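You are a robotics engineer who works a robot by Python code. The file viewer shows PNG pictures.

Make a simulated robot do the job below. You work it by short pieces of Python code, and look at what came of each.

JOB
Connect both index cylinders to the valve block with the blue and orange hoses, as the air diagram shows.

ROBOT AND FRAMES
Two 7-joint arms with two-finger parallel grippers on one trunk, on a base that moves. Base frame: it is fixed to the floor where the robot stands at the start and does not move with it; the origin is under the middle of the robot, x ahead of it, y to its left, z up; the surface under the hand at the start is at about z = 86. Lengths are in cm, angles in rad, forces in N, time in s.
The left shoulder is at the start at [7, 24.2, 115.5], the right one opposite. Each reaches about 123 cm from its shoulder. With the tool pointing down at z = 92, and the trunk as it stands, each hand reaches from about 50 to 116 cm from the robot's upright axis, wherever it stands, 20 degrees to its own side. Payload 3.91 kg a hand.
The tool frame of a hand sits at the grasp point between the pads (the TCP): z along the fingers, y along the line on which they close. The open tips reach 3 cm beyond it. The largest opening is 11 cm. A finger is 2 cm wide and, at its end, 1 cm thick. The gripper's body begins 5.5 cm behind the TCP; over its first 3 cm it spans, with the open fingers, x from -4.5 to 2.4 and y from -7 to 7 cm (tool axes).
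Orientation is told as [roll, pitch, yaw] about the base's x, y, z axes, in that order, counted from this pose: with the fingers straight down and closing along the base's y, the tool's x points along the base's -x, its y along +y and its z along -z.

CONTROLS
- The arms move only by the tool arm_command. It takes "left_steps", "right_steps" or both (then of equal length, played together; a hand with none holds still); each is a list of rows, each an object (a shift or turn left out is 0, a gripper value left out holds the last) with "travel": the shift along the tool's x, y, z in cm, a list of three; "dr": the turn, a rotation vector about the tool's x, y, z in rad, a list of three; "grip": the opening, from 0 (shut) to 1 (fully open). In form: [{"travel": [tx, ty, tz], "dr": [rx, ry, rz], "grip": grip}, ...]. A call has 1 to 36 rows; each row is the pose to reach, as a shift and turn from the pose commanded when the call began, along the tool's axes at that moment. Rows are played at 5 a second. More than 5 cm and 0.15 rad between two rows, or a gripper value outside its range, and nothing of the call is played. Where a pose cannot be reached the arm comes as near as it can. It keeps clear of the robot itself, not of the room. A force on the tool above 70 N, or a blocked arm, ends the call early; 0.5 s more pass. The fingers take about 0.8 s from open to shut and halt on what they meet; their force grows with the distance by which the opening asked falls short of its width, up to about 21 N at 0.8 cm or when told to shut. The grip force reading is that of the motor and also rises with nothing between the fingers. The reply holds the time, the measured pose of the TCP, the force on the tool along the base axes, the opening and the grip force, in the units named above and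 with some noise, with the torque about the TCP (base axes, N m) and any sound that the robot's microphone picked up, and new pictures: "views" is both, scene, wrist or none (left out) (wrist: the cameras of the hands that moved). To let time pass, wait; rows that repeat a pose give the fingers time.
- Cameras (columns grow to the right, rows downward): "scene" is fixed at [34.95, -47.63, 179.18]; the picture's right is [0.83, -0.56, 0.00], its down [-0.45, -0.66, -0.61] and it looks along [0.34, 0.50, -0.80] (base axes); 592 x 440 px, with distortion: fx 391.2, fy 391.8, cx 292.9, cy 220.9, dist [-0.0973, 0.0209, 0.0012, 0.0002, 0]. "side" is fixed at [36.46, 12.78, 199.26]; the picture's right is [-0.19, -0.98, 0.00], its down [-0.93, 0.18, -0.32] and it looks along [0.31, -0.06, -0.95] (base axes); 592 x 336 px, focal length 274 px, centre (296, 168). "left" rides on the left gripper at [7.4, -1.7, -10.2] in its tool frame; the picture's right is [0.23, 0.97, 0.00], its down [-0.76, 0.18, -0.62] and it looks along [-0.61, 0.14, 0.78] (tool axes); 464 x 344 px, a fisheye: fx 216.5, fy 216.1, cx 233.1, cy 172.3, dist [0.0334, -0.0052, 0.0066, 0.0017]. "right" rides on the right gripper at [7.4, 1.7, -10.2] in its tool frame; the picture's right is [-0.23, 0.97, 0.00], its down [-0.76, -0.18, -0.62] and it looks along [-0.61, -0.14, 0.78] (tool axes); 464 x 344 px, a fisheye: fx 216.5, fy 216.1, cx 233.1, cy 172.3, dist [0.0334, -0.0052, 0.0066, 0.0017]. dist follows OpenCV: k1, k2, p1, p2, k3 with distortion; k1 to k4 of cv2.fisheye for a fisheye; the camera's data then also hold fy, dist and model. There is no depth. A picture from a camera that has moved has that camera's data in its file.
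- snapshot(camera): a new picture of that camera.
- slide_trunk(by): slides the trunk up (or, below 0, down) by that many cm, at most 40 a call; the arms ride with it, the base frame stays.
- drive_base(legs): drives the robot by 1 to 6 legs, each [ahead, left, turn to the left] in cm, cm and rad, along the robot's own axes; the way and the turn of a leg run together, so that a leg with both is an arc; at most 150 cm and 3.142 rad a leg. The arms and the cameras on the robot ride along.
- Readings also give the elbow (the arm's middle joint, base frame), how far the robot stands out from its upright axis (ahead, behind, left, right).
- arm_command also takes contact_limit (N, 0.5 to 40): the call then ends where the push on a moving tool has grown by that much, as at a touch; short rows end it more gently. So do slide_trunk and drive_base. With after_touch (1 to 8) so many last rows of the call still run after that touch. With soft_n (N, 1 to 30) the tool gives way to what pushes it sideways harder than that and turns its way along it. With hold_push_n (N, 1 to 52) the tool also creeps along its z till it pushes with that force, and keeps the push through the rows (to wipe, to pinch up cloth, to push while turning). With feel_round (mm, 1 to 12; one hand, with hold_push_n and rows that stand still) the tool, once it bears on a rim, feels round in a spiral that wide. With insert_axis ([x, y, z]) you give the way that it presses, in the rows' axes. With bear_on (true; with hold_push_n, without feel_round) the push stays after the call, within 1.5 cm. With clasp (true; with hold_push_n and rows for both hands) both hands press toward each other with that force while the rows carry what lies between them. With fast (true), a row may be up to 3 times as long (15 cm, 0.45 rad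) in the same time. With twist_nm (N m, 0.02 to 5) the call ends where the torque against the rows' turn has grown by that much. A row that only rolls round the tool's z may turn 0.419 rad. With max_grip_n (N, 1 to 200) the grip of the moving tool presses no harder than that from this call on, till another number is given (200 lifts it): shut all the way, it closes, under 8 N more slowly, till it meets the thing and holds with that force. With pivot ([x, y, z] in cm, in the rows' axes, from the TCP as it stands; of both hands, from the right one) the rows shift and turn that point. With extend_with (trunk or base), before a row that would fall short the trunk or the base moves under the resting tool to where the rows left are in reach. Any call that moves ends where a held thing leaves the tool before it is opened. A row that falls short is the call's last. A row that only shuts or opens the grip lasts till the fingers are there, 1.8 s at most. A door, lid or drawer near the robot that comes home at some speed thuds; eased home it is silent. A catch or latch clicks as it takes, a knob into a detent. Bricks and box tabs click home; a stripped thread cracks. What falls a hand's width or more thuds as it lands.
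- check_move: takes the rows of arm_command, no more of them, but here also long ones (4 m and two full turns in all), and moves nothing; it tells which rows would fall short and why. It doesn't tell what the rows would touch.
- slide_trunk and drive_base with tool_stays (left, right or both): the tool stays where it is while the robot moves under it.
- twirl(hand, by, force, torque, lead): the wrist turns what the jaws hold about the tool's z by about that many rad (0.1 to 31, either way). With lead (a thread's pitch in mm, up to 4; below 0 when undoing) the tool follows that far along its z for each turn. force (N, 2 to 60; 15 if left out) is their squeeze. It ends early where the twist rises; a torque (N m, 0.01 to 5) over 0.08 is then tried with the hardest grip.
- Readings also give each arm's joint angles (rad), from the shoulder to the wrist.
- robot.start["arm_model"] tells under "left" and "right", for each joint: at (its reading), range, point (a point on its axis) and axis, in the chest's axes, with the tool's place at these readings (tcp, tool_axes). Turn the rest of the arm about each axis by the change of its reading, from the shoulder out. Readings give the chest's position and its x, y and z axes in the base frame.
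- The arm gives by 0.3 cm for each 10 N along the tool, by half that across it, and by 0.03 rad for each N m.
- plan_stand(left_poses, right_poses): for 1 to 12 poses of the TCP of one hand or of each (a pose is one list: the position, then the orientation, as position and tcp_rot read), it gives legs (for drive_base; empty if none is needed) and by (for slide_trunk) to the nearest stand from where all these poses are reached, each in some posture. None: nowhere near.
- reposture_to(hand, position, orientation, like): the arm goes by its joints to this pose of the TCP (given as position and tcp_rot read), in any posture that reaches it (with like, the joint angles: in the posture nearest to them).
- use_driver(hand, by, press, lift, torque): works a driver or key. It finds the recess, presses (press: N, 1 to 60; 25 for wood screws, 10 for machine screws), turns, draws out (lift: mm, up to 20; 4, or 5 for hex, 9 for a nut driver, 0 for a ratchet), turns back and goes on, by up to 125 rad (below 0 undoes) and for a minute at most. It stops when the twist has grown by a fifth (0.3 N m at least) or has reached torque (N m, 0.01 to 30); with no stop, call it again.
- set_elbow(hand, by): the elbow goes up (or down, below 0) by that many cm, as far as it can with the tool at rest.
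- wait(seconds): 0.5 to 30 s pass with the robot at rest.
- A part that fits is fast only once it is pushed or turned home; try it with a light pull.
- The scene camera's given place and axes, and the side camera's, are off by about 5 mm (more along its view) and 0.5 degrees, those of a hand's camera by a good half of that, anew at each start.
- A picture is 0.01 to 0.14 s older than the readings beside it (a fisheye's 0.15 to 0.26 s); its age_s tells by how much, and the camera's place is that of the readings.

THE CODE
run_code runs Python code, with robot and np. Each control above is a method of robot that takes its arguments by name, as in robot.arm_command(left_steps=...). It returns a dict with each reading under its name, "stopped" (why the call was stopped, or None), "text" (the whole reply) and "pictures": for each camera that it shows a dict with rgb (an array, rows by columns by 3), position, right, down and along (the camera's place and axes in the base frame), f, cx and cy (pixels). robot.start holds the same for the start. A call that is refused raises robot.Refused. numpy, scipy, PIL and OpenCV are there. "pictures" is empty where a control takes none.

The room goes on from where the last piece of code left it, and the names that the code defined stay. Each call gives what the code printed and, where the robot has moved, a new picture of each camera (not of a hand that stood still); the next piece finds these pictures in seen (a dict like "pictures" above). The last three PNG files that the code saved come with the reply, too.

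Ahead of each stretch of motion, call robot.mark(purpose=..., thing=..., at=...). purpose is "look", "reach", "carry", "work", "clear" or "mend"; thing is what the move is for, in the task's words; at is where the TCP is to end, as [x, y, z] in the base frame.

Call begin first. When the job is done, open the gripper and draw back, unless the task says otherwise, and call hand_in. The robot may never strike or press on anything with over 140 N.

Request:
begin()

```text
The code runs in /workdir/runs/start0.
time: 0.0
left_position: [58.19, 27.09, 124.83]
left_tcp_rot: [0.0, 0.001, -0.001]
left_force: [0.7, 0.2, 0.4]
left_ft_torque: [0.03, -0.02, -0.03]
left_opening: 10.98
left_grasp_force: 0.0
left_joint angles: [1.712, 0.995, -1.11, 2.114, 1.958, -2.011, 1.225]
left_elbow: [38.76, 67.68, 121.81]
right_position: [74.94, -28.41, 124.28]
right_tcp_rot: [-0.002, 0.002, -0.001]
right_force: [0.2, -0.2, -0.1]
right_ft_torque: [-0.01, 0.01, 0.02]
right_opening: 11.0
right_grasp_force: 0.1
right_joint angles: [1.7, 0.852, -1.196, 1.745, -1.398, 2.012, -2.194]
right_elbow: [44.89, -62.69, 121.85]
trunk travel left (down, up): [-60.0, 34.0]
robot x, y, heading: [0.07, 0.27, 0.001]
stands out: [81.6, 27.0, 77.0, 72.1]
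chest position: [1.2, 0.08, 115.37]
chest axes: [[1.0, 0.0, -0.0091], [0.0, 1.0, -0.0002], [0.0091, 0.0002, 1.0]]
at 0 s; pictures: scene, right, left, side
```

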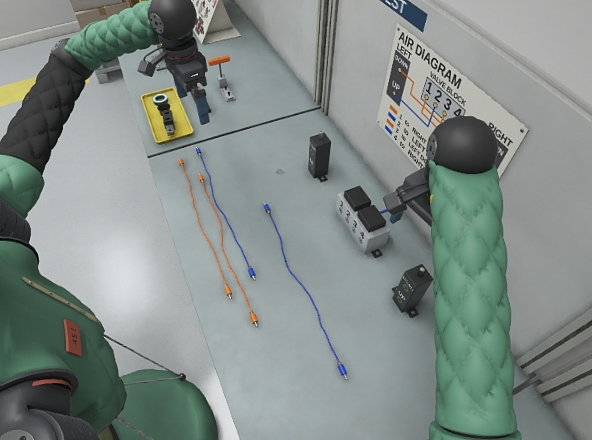

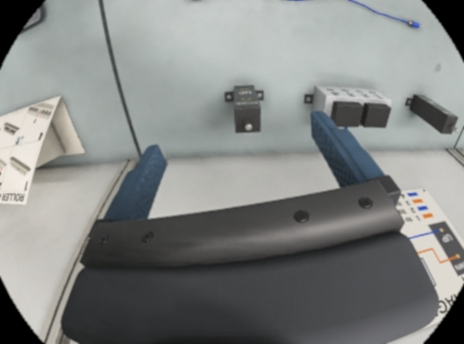

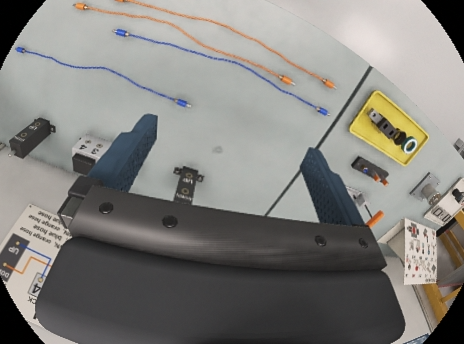

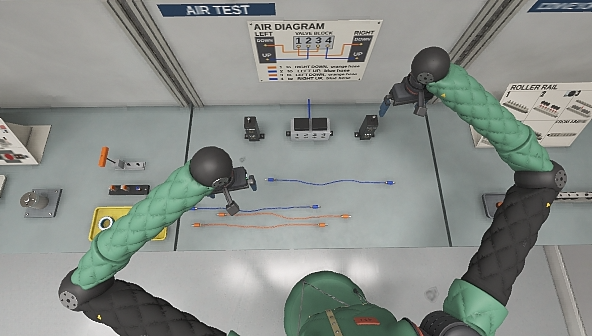

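```python
from PIL import Image
import cv2, os
print(os.getcwd())
print(robot.start.keys())
P=robot.start['pictures']
for k,v in P.items():
    print(k,{a:(b if a!='rgb' else b.shape) for a,b in v.items()})
def crop(pic,box,s,name):
    im=Image.fromarray(pic['rgb'] if isinstance(pic,dict) else pic).crop(box)
    im=im.resize((int(im.width*s),int(im.height*s)),Image.LANCZOS); im.save(name); return im
crop(P['side'],(230,10,400,150),6,'a.png')
crop(P['scene'],(290,20,540,330),4,'b.png')
crop(P['right'],(200,60,464,170),5,'c.png')
print(robot.start['arm_model'])
```

```text
/workdir/runs/start0
dict_keys(['stopped', 'text', 'time', 'left_position', 'left_tcp_rot', 'left_force', 'left_ft_torque', 'left_opening', 'left_grasp_force', 'left_joint angles', 'left_elbow', 'right_position', 'right_tcp_rot', 'right_force', 'right_ft_torque', 'right_opening', 'right_grasp_force', 'right_joint angles', 'right_elbow', 'trunk travel left (down, up)', 'robot x, y, heading', 'stands out', 'chest position', 'chest axes', 'pictures', 'arm_model'])
scene {'position': array([ 34.95, -47.63, 179.18]), 'right': array([ 0.8272, -0.562 ,  0.    ]), 'down': array([-0.4468, -0.6576, -0.6065]), 'along': array([ 0.3409,  0.5017, -0.7951]), 'f': 391.2, 'cx': 292.9, 'cy': 220.9, 'fy': 391.8, 'dist': array([-0.0973,  0.0209,  0.0012,  0.0002,  0.    ]), 'model': 'radial', 'age_s': 0.107, 'rgb': (440, 592, 3)}
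right {'position': array([ 67.74, -26.5 , 134.48]), 'right': array([ 2.296e-01,  9.732e-01, -9.000e-04]), 'down': array([ 0.7618, -0.1792,  0.6226]), 'along': array([ 0.6058, -0.1437, -0.7825]), 'f': 216.5, 'cx': 233.1, 'cy': 172.3, 'fy': 216.1, 'dist': array([ 0.0334, -0.0052,  0.0066,  0.0017]), 'model': 'fisheye', 'age_s': 0.205, 'rgb': (344, 464, 3)}
left {'position': array([ 50.98,  25.36, 134.99]), 'right': array([-2.280e-01,  9.736e-01,  1.000e-04]), 'down': array([0.7623, 0.1785, 0.6221]), 'along': array([ 0.6057,  0.142 , -0.7829]), 'f': 216.5, 'cx': 233.1, 'cy': 172.3, 'fy': 216.1, 'dist': array([ 0.0334, -0.0052,  0.0066,  0.0017]), 'model': 'fisheye', 'age_s': 0.226, 'rgb': (344, 464, 3)}
side {'position': array([ 36.46,  12.78, 199.26]), 'right': array([-0.1855, -0.9827,  0.    ]), 'down': array([-0.9309,  0.1757, -0.3202]), 'along': array([ 0.3146, -0.0594, -0.9474]), 'f': 273.6, 'cx': 296.0, 'cy': 168.0, 'age_s': 0.068, 'rgb': (336, 592, 3)}
{'left': {'at': [1.71199, 0.99466, -1.10951, 2.11412, 1.95774, -2.01062, 1.2247], 'range': [[-1.15192, 2.96706], [-0.40143, 2.56563], [-2.56563, 2.56563], [0.03491, 2.51327], [-2.86234, 2.86234], [-2.00713, 2.00713], [-3.00197, 3.00197]], 'point': [[5.95, 15.56, 0.13], [5.95, 24.22, 0.13], [14.69, 37.83, 1.46], [37.59, 67.76, 6.6], [45.39, 55.89, 14.8], [55.58, 27.0, 29.42], [55.68, 27.0, 23.92]], 'axis': [[0.0, -1.0, -0.0002], [-0.1496, -0.0002, 0.9887], [-0.5386, -0.8386, -0.0817], [0.503, -0.2423, -0.8296], [-0.3001, 0.8512, -0.4305], [-0.9404, -0.3398, -0.0162], [-0.0171, -0.0004, 0.9999]], 'slides': [False, False, False, False, False, False, False], 'tcp': [55.91, 27.01, 10.42], 'tool_axes': [[-0.9999, -0.0006, -0.0171], [-0.0006, 1.0, 0.0004], [0.0171, 0.0004, -0.9999]]}, 'right': {'at': [1.7003, 0.85137, -1.19625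, 1.74481, -1.39749, 2.01289, -2.19388], 'range': [[-1.15192, 2.96706], [-0.40143, 2.56563], [-2.56563, 2.56563], [0.03491, 2.51327], [-2.86234, 2.86234], [-2.00713, 2.00713], [-3.00197, 3.00197]], 'point': [[5.95, -15.61, 0.13], [5.95, -24.28, 0.12], [16.54, -36.48, 1.6], [43.63, -62.68, 6.74], [54.74, -53.31, 14.35], [72.4, -28.39, 29.17], [72.49, -28.39, 23.67]], 'axis': [[0.0, -1.0, -0.0002], [0.1382, 0.0002, -0.9904], [0.6526, -0.7522, 0.0909], [-0.4012, -0.2413, 0.8836], [0.5201, 0.7341, 0.4366], [-0.8119, 0.5836, -0.0141], [0.0172, -0.0003, -0.9999]], 'slides': [False, False, False, False, False, False, False], 'tcp': [72.72, -28.39, 10.17], 'tool_axes': [[-0.9999, 0.0, -0.0172], [0.0, 1.0, -0.0003], [0.0172, -0.0003, -0.9999]]}}
at 0 s; pictures: a.png, b.png, c.png
```

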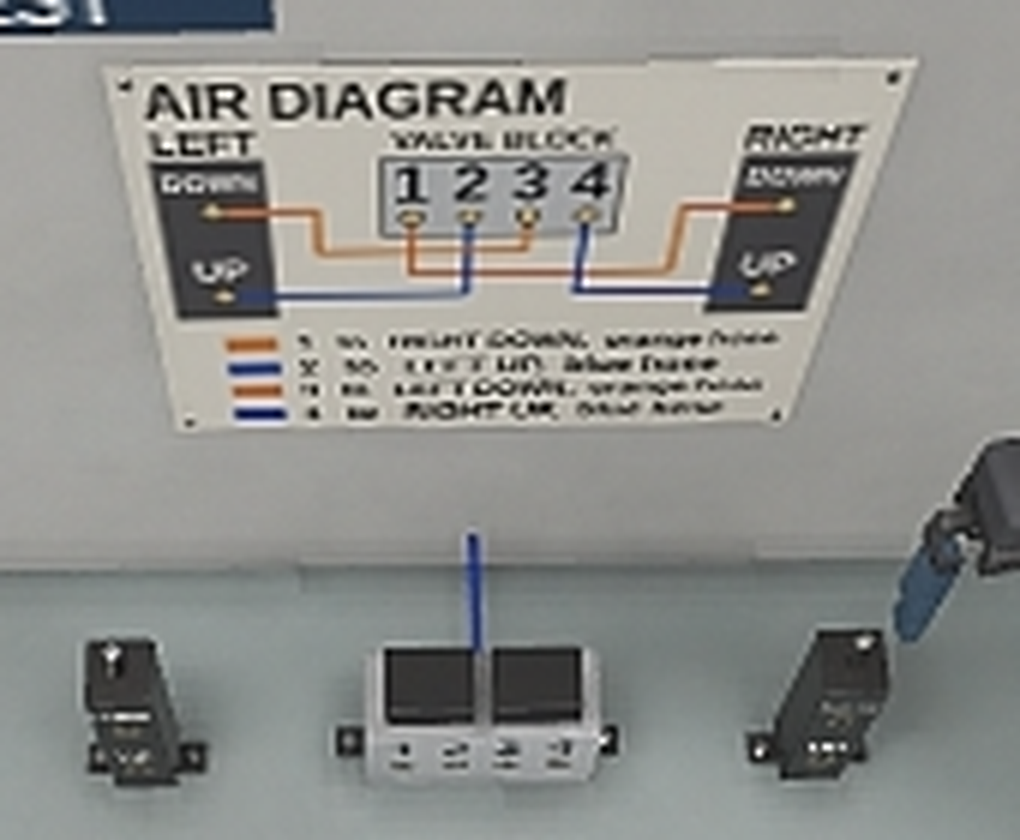

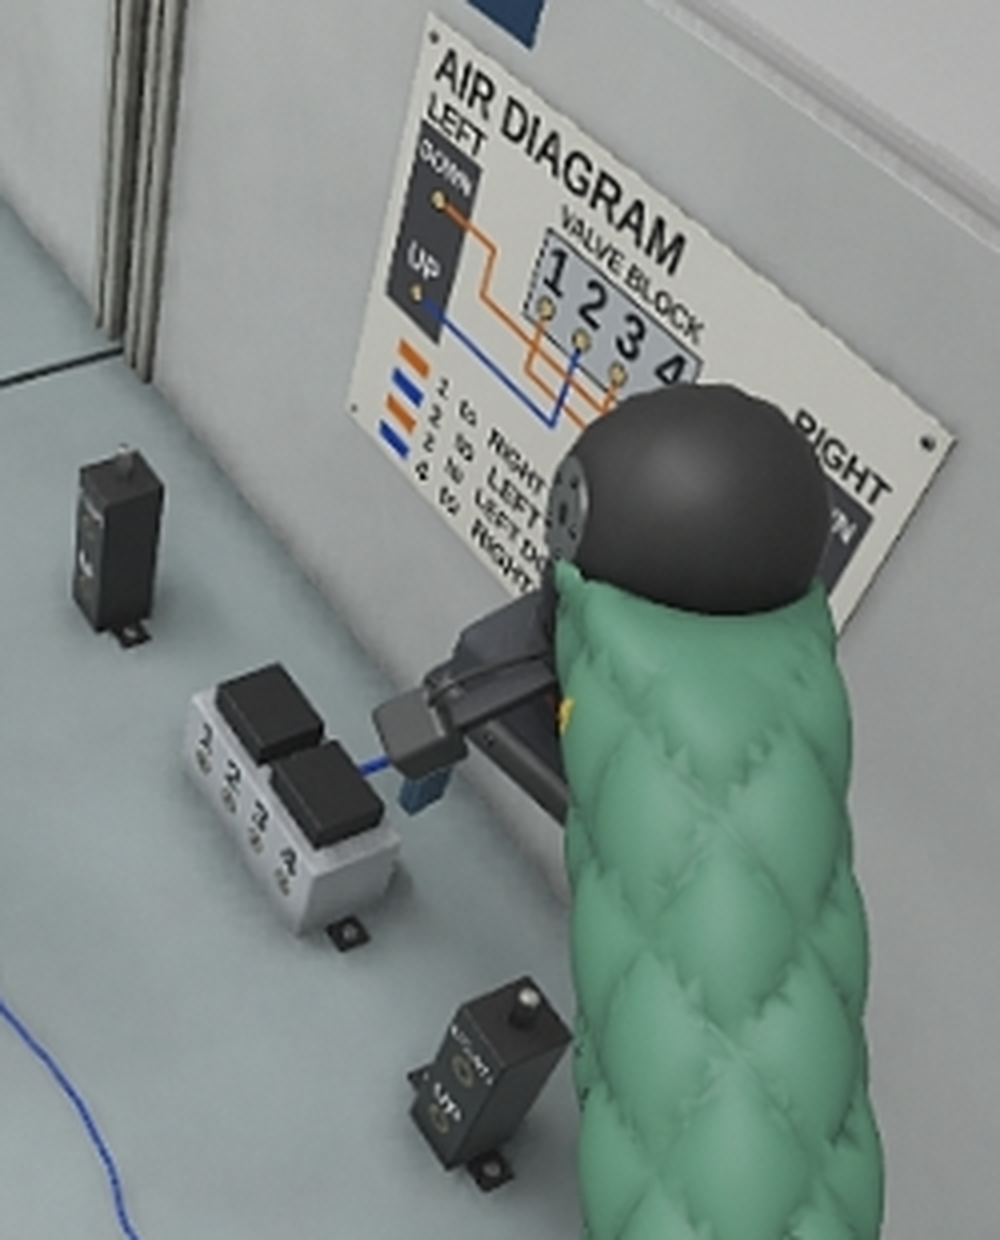

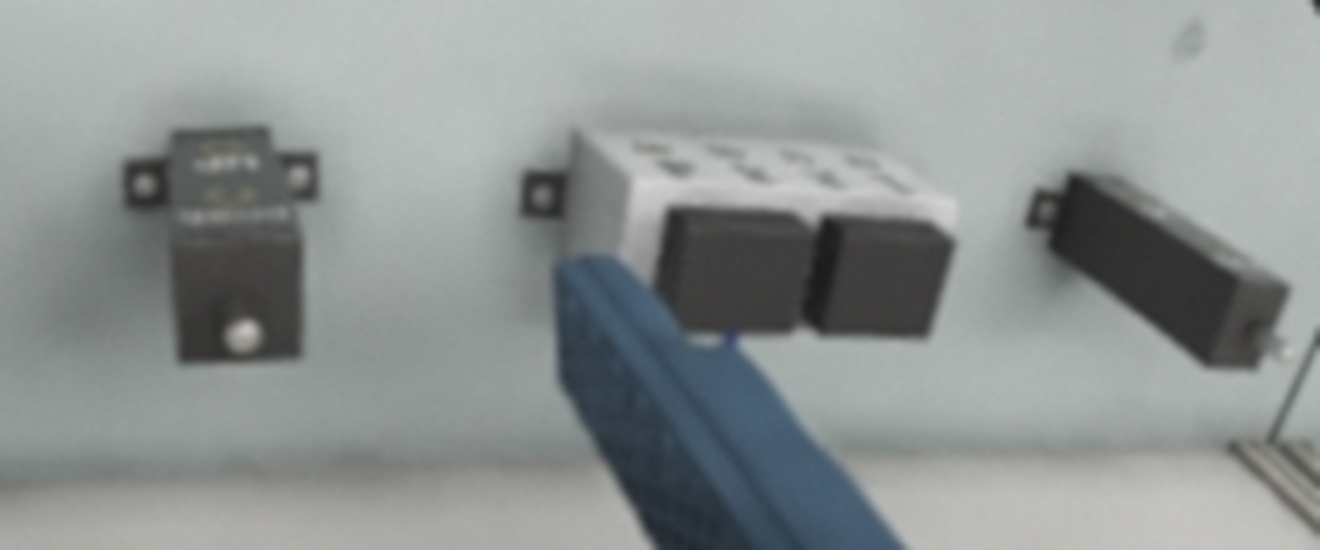

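```python
from scipy.spatial.transform import Rotation as Rot
from scipy.optimize import least_squares
def avg(cam,n=6):
    ps=[robot.snapshot(camera=cam)['pictures'][cam] for i in range(n)]
    p=dict(ps[-1]); p['rgb']=np.clip(np.mean([q['rgb'].astype(float) for q in ps],0)+.5,0,255).astype(np.uint8)
    for k in ['position','right','down','along']: p[k]=np.mean([q[k] for q in ps],0)
    return p
def camR(p):
    R=np.array([p['right'],p['down'],p['along']],float)
    U,S,Vt=np.linalg.svd(R); return U@Vt
def proj(p,X):
    X=np.atleast_2d(np.array(X,float)); c=(X-p['position'])@camR(p).T
    fx=p['f'];fy=p.get('fy',fx); m=p.get('model')
    if m=='fisheye':
        r=np.hypot(c[:,0],c[:,1]); th=np.arctan2(r,c[:,2]); k=p['dist']
        td=th*(1+k[0]*th**2+k[1]*th**4+k[2]*th**6+k[3]*th**8); s=td/np.maximum(r,1e-9)
        x=c[:,0]*s;y=c[:,1]*s
    else:
        x=c[:,0]/c[:,2];y=c[:,1]/c[:,2]
        if m=='radial':
            k1,k2,p1,p2,k3=p['dist']; r2=x*x+y*y; g=1+k1*r2+k2*r2**2+k3*r2**3
            x,y=x*g+2*p1*x*y+p2*(r2+2*x*x),y*g+p1*(r2+2*y*y)+2*p2*x*y
    return np.stack([fx*x+p['cx'],fy*y+p['cy']],1)
def ray(p,uv):
    fx=p['f'];fy=p.get('fy',fx); m=p.get('model')
    x=(uv[0]-p['cx'])/fx;y=(uv[1]-p['cy'])/fy
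    if m=='fisheye':
        td=np.hypot(x,y);th=td;k=p['dist']
        for i in range(30): th=td/(1+k[0]*th**2+k[1]*th**4+k[2]*th**6+k[3]*th**8)
        d=np.array([x/td*np.sin(th),y/td*np.sin(th),np.cos(th)])
    else:
        if m=='radial':
            K=np.array([[fx,0,p['cx']],[0,fy,p['cy']],[0,0,1]])
            x,y=cv2.undistortPointsIter(np.array([[uv]],float),K,np.array(p['dist']),None,None,(3,50,1e-9))[0,0]
        d=np.array([x,y,1.])
    d=camR(p).T@d; return d/np.linalg.norm(d)
def onz(p,uv,z):
    d=ray(p,uv); return p['position']+d*(z-p['position'][2])/d[2]
def onplane(p,uv,p0,n):
    d=ray(p,uv); return p['position']+d*np.dot(np.array(p0)-p['position'],n)/np.dot(d,n)
def tri(obs):
    A=np.zeros((3,3));b=np.zeros(3)
    for p,uv in obs:
        d=ray(p,uv);M=np.eye(3)-np.outer(d,d);w=1
        A+=M;b+=M@p['position']
    X=np.linalg.solve(A,b)
    r=least_squares(lambda X:np.concatenate([proj(p,X)[0]-uv for p,uv in obs]),X)
    return r.x,np.round(r.fun,1)
from PIL import ImageDraw
def zoom(p,box,s,name=None,pts=None,grid=10,gam=1):
    rgb=p['rgb'] if isinstance(p,dict) else p
    if gam!=1: rgb=(255*(rgb/255.)**gam).astype(np.uint8)
    im=Image.fromarray(rgb).crop(box); im=im.resize((im.width*s,im.height*s),Image.BICUBIC)
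    d=ImageDraw.Draw(im)
    if grid:
        for u in range(-(-box[0]//grid)*grid,box[2],grid):
            x=(u-box[0]+.5)*s; d.line([x,0,x,8],fill=(255,0,0)); d.text((x+2,8),str(u),fill=(255,0,0))
        for v in range(-(-box[1]//grid)*grid,box[3],grid):
            y=(v-box[1]+.5)*s; d.line([0,y,8,y],fill=(255,0,0)); d.text((10,y-5),str(v),fill=(255,0,0))
    if pts is not None:
        for u,v in pts:
            x=(u-box[0]+.5)*s;y=(v-box[1]+.5)*s; d.line([x-4,y,x+4,y],fill=(0,255,0)); d.line([x,y-4,x,y+4],fill=(0,255,0))
    if name: im.save(name)
    return im
def unz(box,s,x,y): return np.array([box[0]+x/s-.5,box[1]+y/s-.5])
np.set_printoptions(precision=3,suppress=True,linewidth=150)
A0={c:avg(c,8) for c in ['scene','side','left','right']}
zoom(A0['scene'],(300,120,440,330),6,'a.png',gam=.8)
zoom(A0['side'],(180,100,410,240),6,'b.png')
zoom(A0['left'],(0,0,350,210),4,'c.png',grid=20)
```

```text
at 0 s; pictures: a.png, b.png, c.png
```

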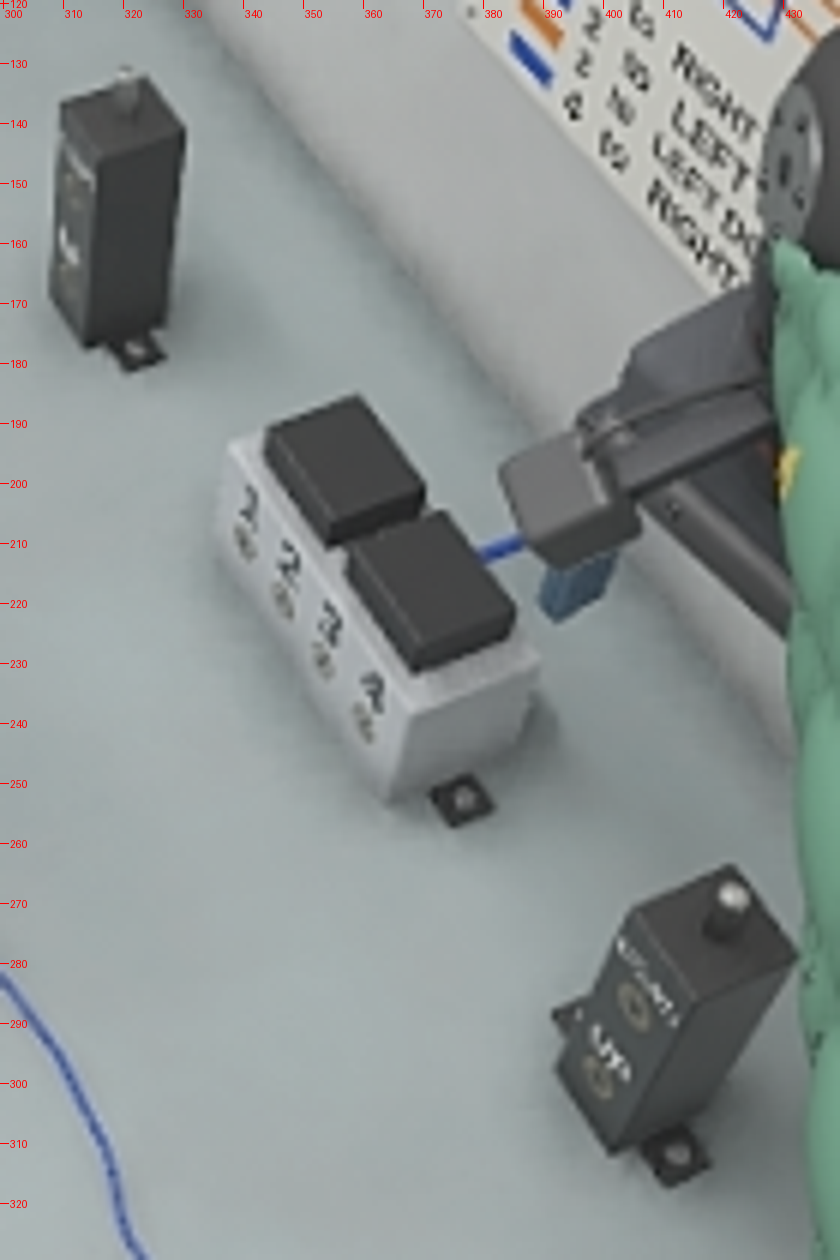

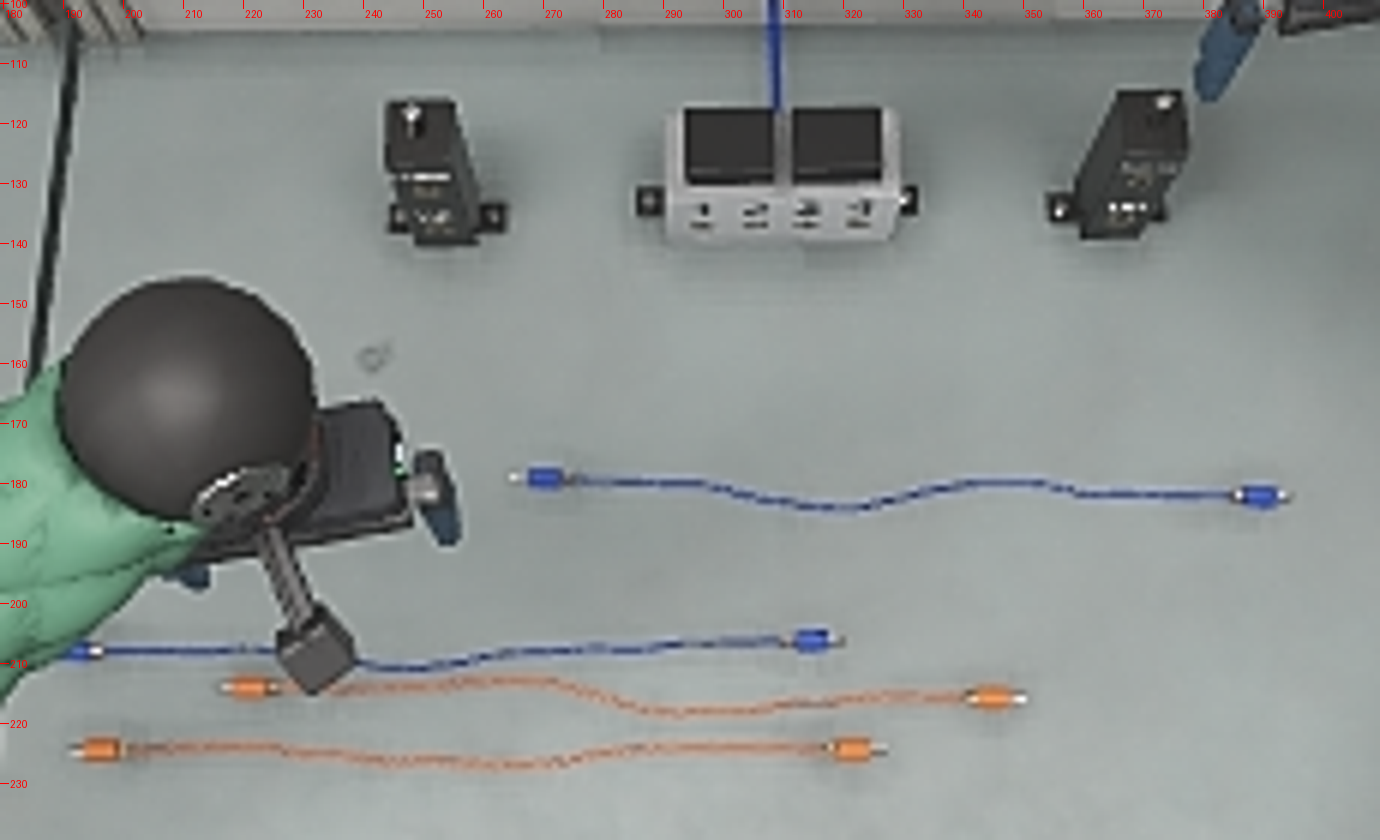

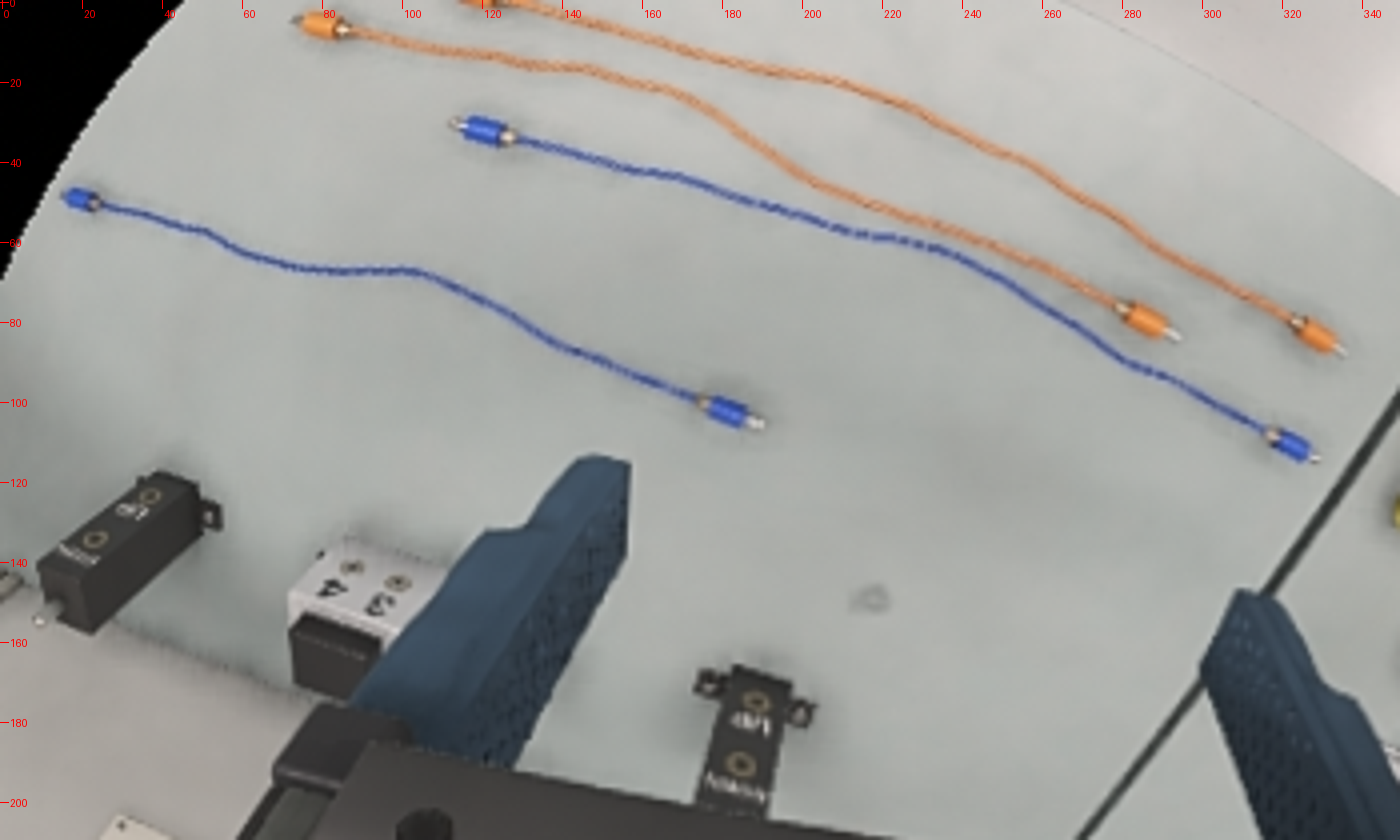

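```python
zoom(A0['scene'],(165,135,365,395),5,'a.png')
zoom(A0['right'],(210,0,464,150),6,'b.png',gam=.8)
zoom(A0['left'],(0,105,220,210),7,'c.png',gam=.8)
```

```text
at 0 s; pictures: a.png, b.png, c.png
```

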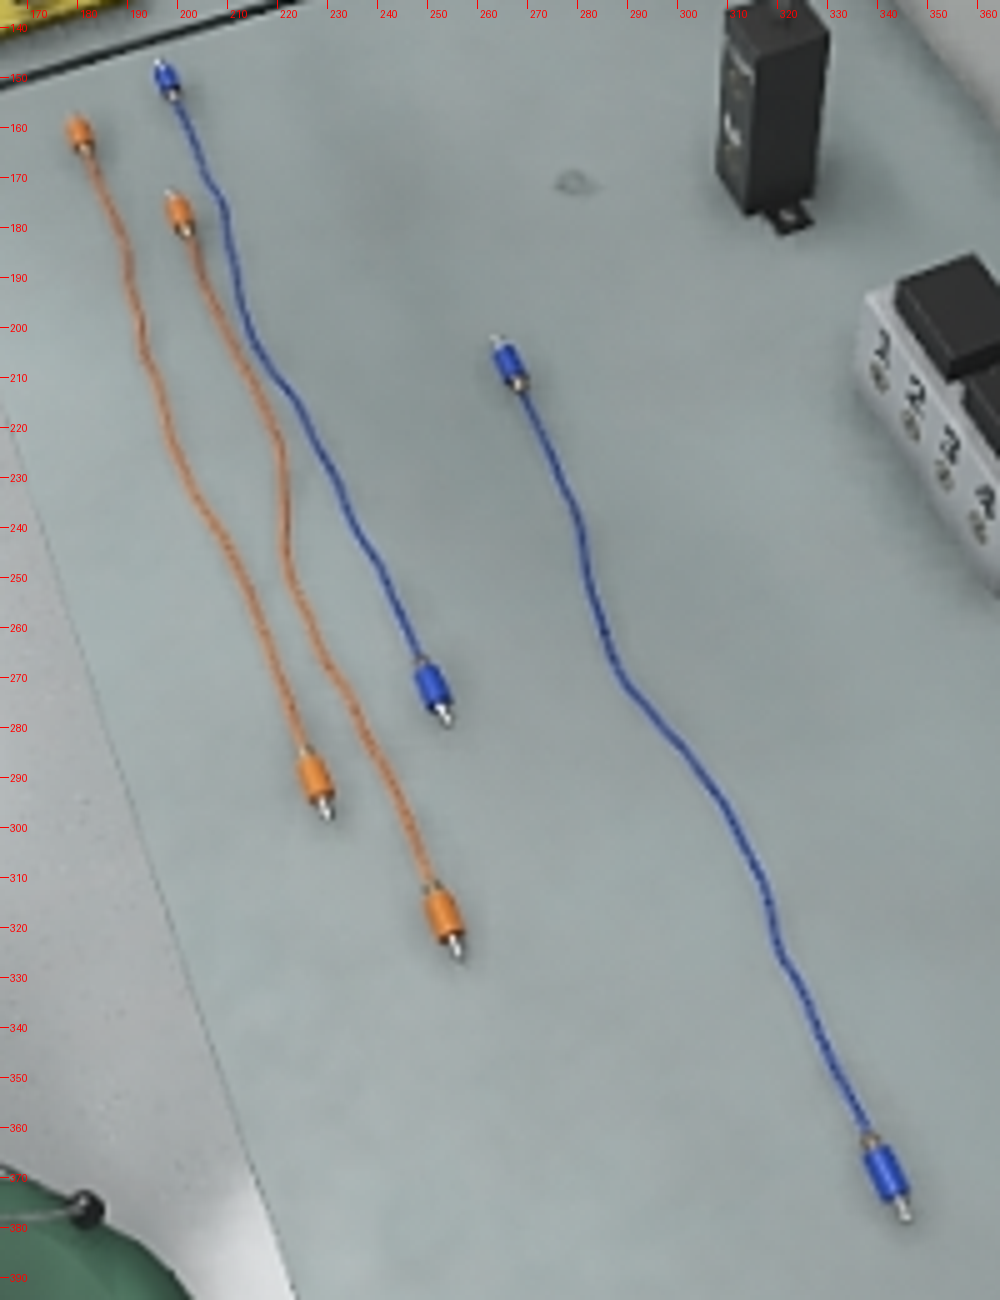

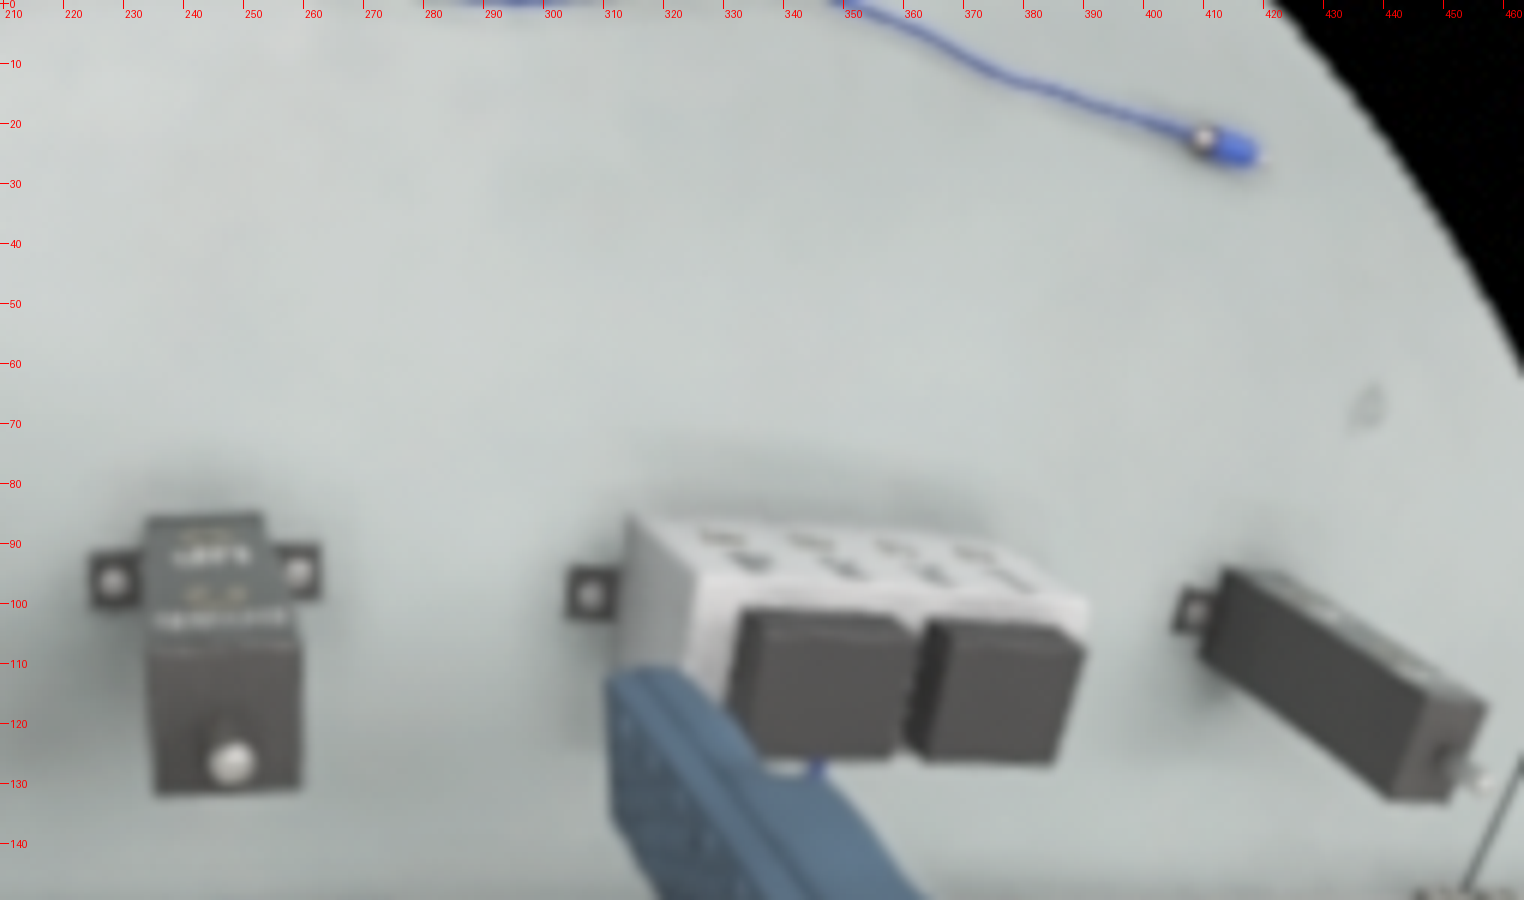

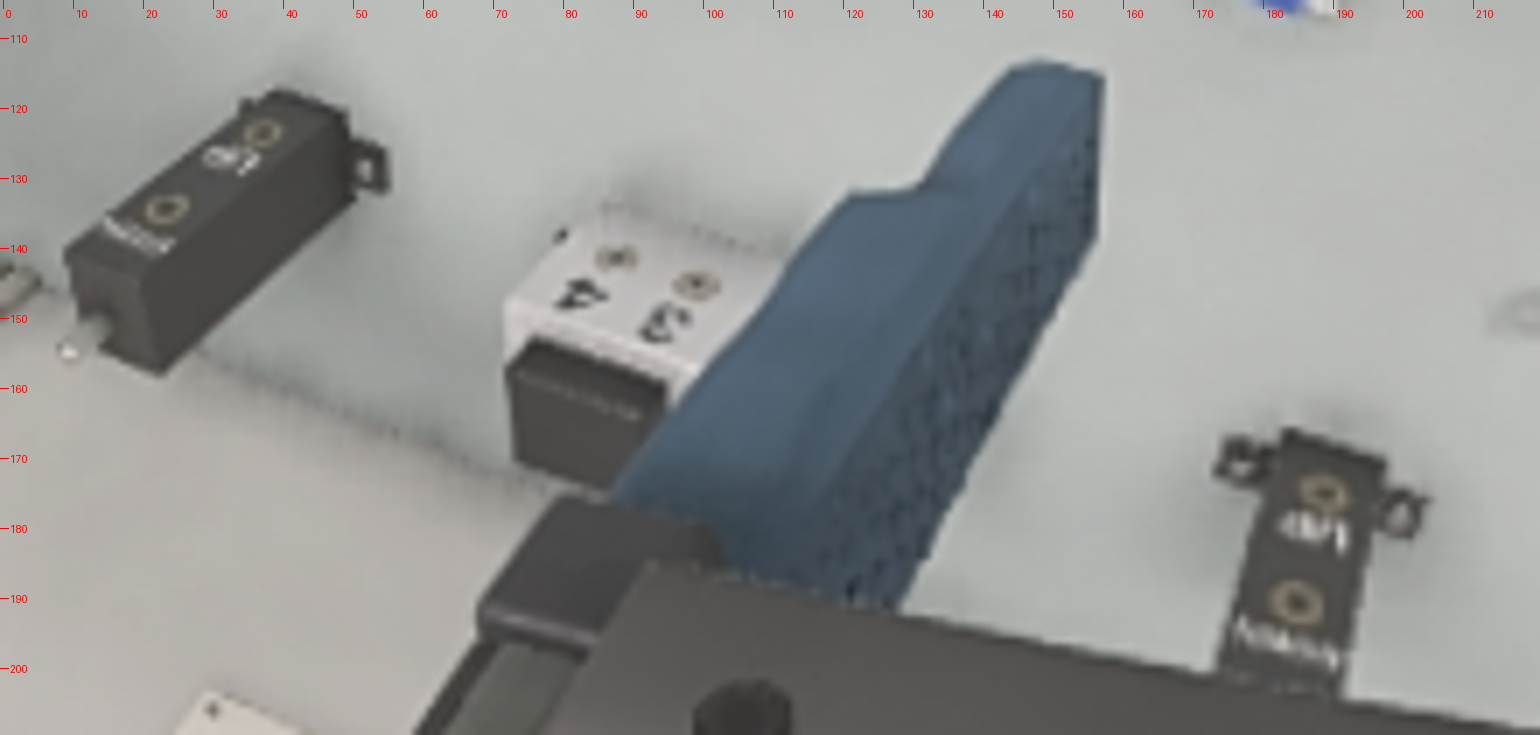

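```python
OB={}
def add(cam,box,s,d):
    for k,v in d.items(): OB.setdefault(k,[]).append((cam,unz(box,s,*v)))
add('scene',(300,120),6,dict(Lpin=(126,76),LD=(73,190),LU=(67,274),Lsr=(137,349),V1=(244,540),V2=(283,599),V3=(322,661),V4=(364,724),Vsr=(464,797),Rpin=(733,895),RD=(633,1005),RU=(597,1078),Rsr=(678,1154),Vtr=(413,712),Rtl=(633,906),Rtr=(694,1000),Rbr=(797,956),Rbl=(731,865)))
add('side',(180,100),6,dict(Lpin=(411,115),Rpin=(1164,102),V1=(702,225),V2=(755,224),V3=(807,223),V4=(859,222),Lsl=(399,217),Lsr=(493,216),Vsr=(906,200),Rsl=(1060,210),st=(373,357),B1L=(545,479),B1R=(1261,496),B2R=(811,641),O1L=(250,687),O1R=(991,698),O2L=(101,749),O2R=(852,749)))
add('scene',(165,135),5,dict(B2L=(166,77),O2L=(79,132),O1L=(179,210),B1L=(508,360),B2R=(432,686),O2R=(315,776),O1R=(443,914),B1R=(886,1173),st=(574,182)))
add('left',(0,0),4,dict(O1R=(320,25),B2R=(484,131),B1R=(80,199),B1L=(727,411),O1L=(1146,320),O2L=(1316,335),B2L=(1293,446),st=(871,598)))
add('left',(0,105),7,dict(RU=(261,133),RD=(167,208),Rpin=(68,351),Rsl=(366,168),V4=(616,257),V3=(696,285),LU=(1324,493),LD=(1296,602),Lsr=(1241,460),Lsl=(1402,515),Vtr=(504,300),Rtr=(65,250),Rtl=(148,272),Rbl=(161,376)))
add('right',(210,0),6,dict(Rsr=(113,581),Rsl=(298,571),Rpin=(232,762),Vsr=(590,594),Lsr=(1196,611),Lpin=(1479,780),V4=(722,539),V3=(811,543),V2=(896,548),V1=(975,554),B1L=(1235,148),st=(1368,408),RU=(207,535),RD=(216,595),Vtr=(697,576),Rtl=(302,645),Rtr=(146,650),Rbr=(154,797),Rbl=(302,791)))
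names=list(OB); cams=['scene','side','left','right']
def corr(p,d):
    q=dict(p); R=camR(p); dR=Rot.from_rotvec(d[3:6]).as_matrix()
    q['position']=p['position']+R.T@d[:3]; R2=dR.T@R
    q['right'],q['down'],q['along']=R2; return q
X0=np.array([tri([(A0[c],uv) for c,uv in OB[n]])[0] for n in names])
sig={'scene':(.5,.009),'side':(.5,.009),'left':(.25,.005),'right':(.25,.005)}
def res(x):
    C={c:corr(A0[c],x[6*i:6*i+6]) for i,c in enumerate(cams)}; X=x[24:].reshape(-1,3); r=[]
    for n,Xi in zip(names,X):
        for c,uv in OB[n]: r+=list((proj(C[c],Xi)[0]-uv)/.35)
    for i,c in enumerate(cams): r+=list(x[6*i:6*i+3]/sig[c][0])+list(x[6*i+3:6*i+6]/sig[c][1])
    return np.array(r)
s=least_squares(res,np.r_[np.zeros(24),X0.ravel()],loss='soft_l1')
print(np.sqrt(np.mean(s.fun**2))); print(s.x[:24].reshape(4,6))
CC={c:s.x[6*i:6*i+6] for i,c in enumerate(cams)}
W=dict(zip(names,s.x[24:].reshape(-1,3)))
for n,x0 in zip(names,X0): print(n,W[n],x0)
```

```text
0.5080294696496658
[[ 0.188  0.209  1.8   -0.012  0.005 -0.004]
 [ 0.08  -0.032 -0.123 -0.003  0.001 -0.   ]
 [ 0.113  0.016 -0.096  0.001 -0.002  0.002]
 [-0.073  0.034  0.009 -0.002  0.001 -0.001]]
Lpin [ 92.486  21.553 101.915] [ 92.696  22.279 102.291]
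LD [89.964 21.848 95.548] [88.83  22.148 97.502]
LU [89.903 21.915 89.423] [88.692 22.194 91.679]
Lsr [91.806 18.006 86.1  ] [91.551 18.283 86.95 ]
V1 [86.711  2.875 89.139] [86.592  3.211 89.894]
V2 [86.027 -0.958 89.229] [85.846 -0.687 90.095]
V3 [85.409 -4.715 89.157] [85.272 -4.349 89.772]
V4 [84.77  -8.479 89.156] [84.639 -8.109 89.761]
Vsr [ 87.401 -13.025  86.335] [ 86.835 -12.889  87.971]
Rpin [ 83.913 -27.86  102.275] [ 83.818 -27.531 102.712]
RD [ 81.451 -27.441  95.486] [ 81.313 -27.053  96.033]
RU [ 81.374 -27.481  89.201] [ 81.208 -27.038  89.849]
Rsr [ 83.276 -31.405  86.251] [ 82.225 -31.017  89.105]
Vtr [ 84.412 -11.155  93.534] [ 84.301 -10.778  94.014]
Rtl [ 82.202 -25.254  99.145] [ 82.066 -24.906  99.587]
Rtr [ 81.203 -29.607  99.59 ] [ 81.075 -29.244 100.087]
Rbr [ 85.911 -30.485  99.513] [ 84.664 -30.175 102.011]
Rbl [ 86.665 -26.105  99.565] [ 86.548 -25.76  100.007]
Lsl [93.023 25.057 86.229] [93.825 25.132 85.394]
Rsl [ 84.4   -24.369  86.216] [ 84.438 -24.266  86.243]
st [82.263 28.358 85.701] [81.976 28.497 86.703]
B1L [70.507 17.43  86.739] [70.352 17.662 87.609]
B1R [ 59.756 -32.46   86.501] [ 59.707 -31.732  87.131]
B2R [55.592  1.104 86.527] [55.438  1.866 88.253]
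O1L [59.582 39.661 86.684] [58.73  38.287 91.442]
O1R [ 49.454 -10.276  86.691] [49.419 -9.46  87.903]
O2L [57.233 49.946 86.569] [56.442 47.585 91.82 ]
O2R [47.838 -0.095 86.55 ] [47.452  0.336 89.045]
B2L [64.35  51.518 86.497] [62.488 47.752 93.351]
at 0 s; pictures: none, as the robot has not moved
```

```python
R0=np.diag([-1.,1,-1])
def Rt(rpy): return Rot.from_euler('xyz',rpy).as_matrix()@R0
def rpy(R): return Rot.from_matrix(R@R0.T).as_euler('xyz')
ST=robot.start
def pose(h,st=None):
    st=st or ST
    return np.array(st[h+'_position'],float),Rt(st[h+'_tcp_rot'])
for h,nm in (('left','a.png'),('right','b.png')):
    p,R=pose(h); pts=[p+R@np.array([x,y,z]) for x in(-1,0,1) for y in (-5.5,5.5) for z in (3,2,1,0,-1,-2)]+[p+R@np.array([1,y,3]) for y in (-6.5,6.5)]
    zoom(A0[h],(80,95,400,245),4,nm,pts=proj(A0[h],pts),gam=.7,grid=20)
def rows_for(h,poses,base=None):
    p0,Rb=base or pose(h); out=[]
    for q in poses:
        r={'travel':[float(v) for v in Rb.T@(q[0]-p0)],'dr':[float(v) for v in Rot.from_matrix(Rb.T@q[1]).as_rotvec()]}
        if len(q)>2 and q[2] is not None: r['grip']=float(np.clip(q[2],0,1))
        out.append(r)
    return out
YAW=-0.171; TILT=np.radians(32)
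nIn=np.array([np.cos(YAW),np.sin(YAW),0]); nL=np.array([-nIn[1],nIn[0],0]); ez=np.array([0,0,1.])
def Rg(yaw,t=None): return Rt([0,-(TILT if t is None else t),yaw])
def tcp_for(c,R): return c-R@np.array([0,0,2.4])
seqL=[];seqR=[]
for a,b,pa,pb in (('B1L','B1R','V4','RU'),('B2L','B2R','LU','V2'),('O1L','O1R','V1','RD'),('O2L','O2R','LD','V3')):
    RL,RR=Rg(YAW+np.pi/2),Rg(YAW-np.pi/2); Ri=Rg(YAW)
    seqL+=[(tcp_for(W[a],RL)+6*ez,RL),(tcp_for(W[a],RL),RL),(tcp_for(W[pa]-6*nIn,Ri),Ri),(tcp_for(W[pa]-1.5*nIn,Ri),Ri),(tcp_for(W[pa]-8*nIn+10*ez,Ri),Ri)]
    seqR+=[(tcp_for(W[b],RR)+6*ez,RR),(tcp_for(W[b],RR),RR),(tcp_for(W[pb]-6*nIn,Ri),Ri),(tcp_for(W[pb]-1.5*nIn,Ri),Ri),(tcp_for(W[pb]-8*nIn+10*ez,Ri),Ri)]
for n in (5,10):
    try:
        r=robot.check_move(left_steps=rows_for('left',seqL[:n]),right_steps=rows_for('right',seqR[:n])); print(r['text'])
    except Exception as e: print(e)
for i in (0,5,10,15):
    try:
        r=robot.plan_stand(left_poses=[list(p)+list(rpy(R)) for p,R in seqL[i:i+5]],right_poses=[list(p)+list(rpy(R)) for p,R in seqR[i:i+5]]); print(r['text'])
    except Exception as e: print(e)
```

```text
every row is in reach
every row is in reach
legs: []
by: 0.0
legs: []
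by: 0.0
legs: []
by: 0.0
legs: []
by: 0.0
at 0 s; pictures: scene, side, a.png, b.png
```

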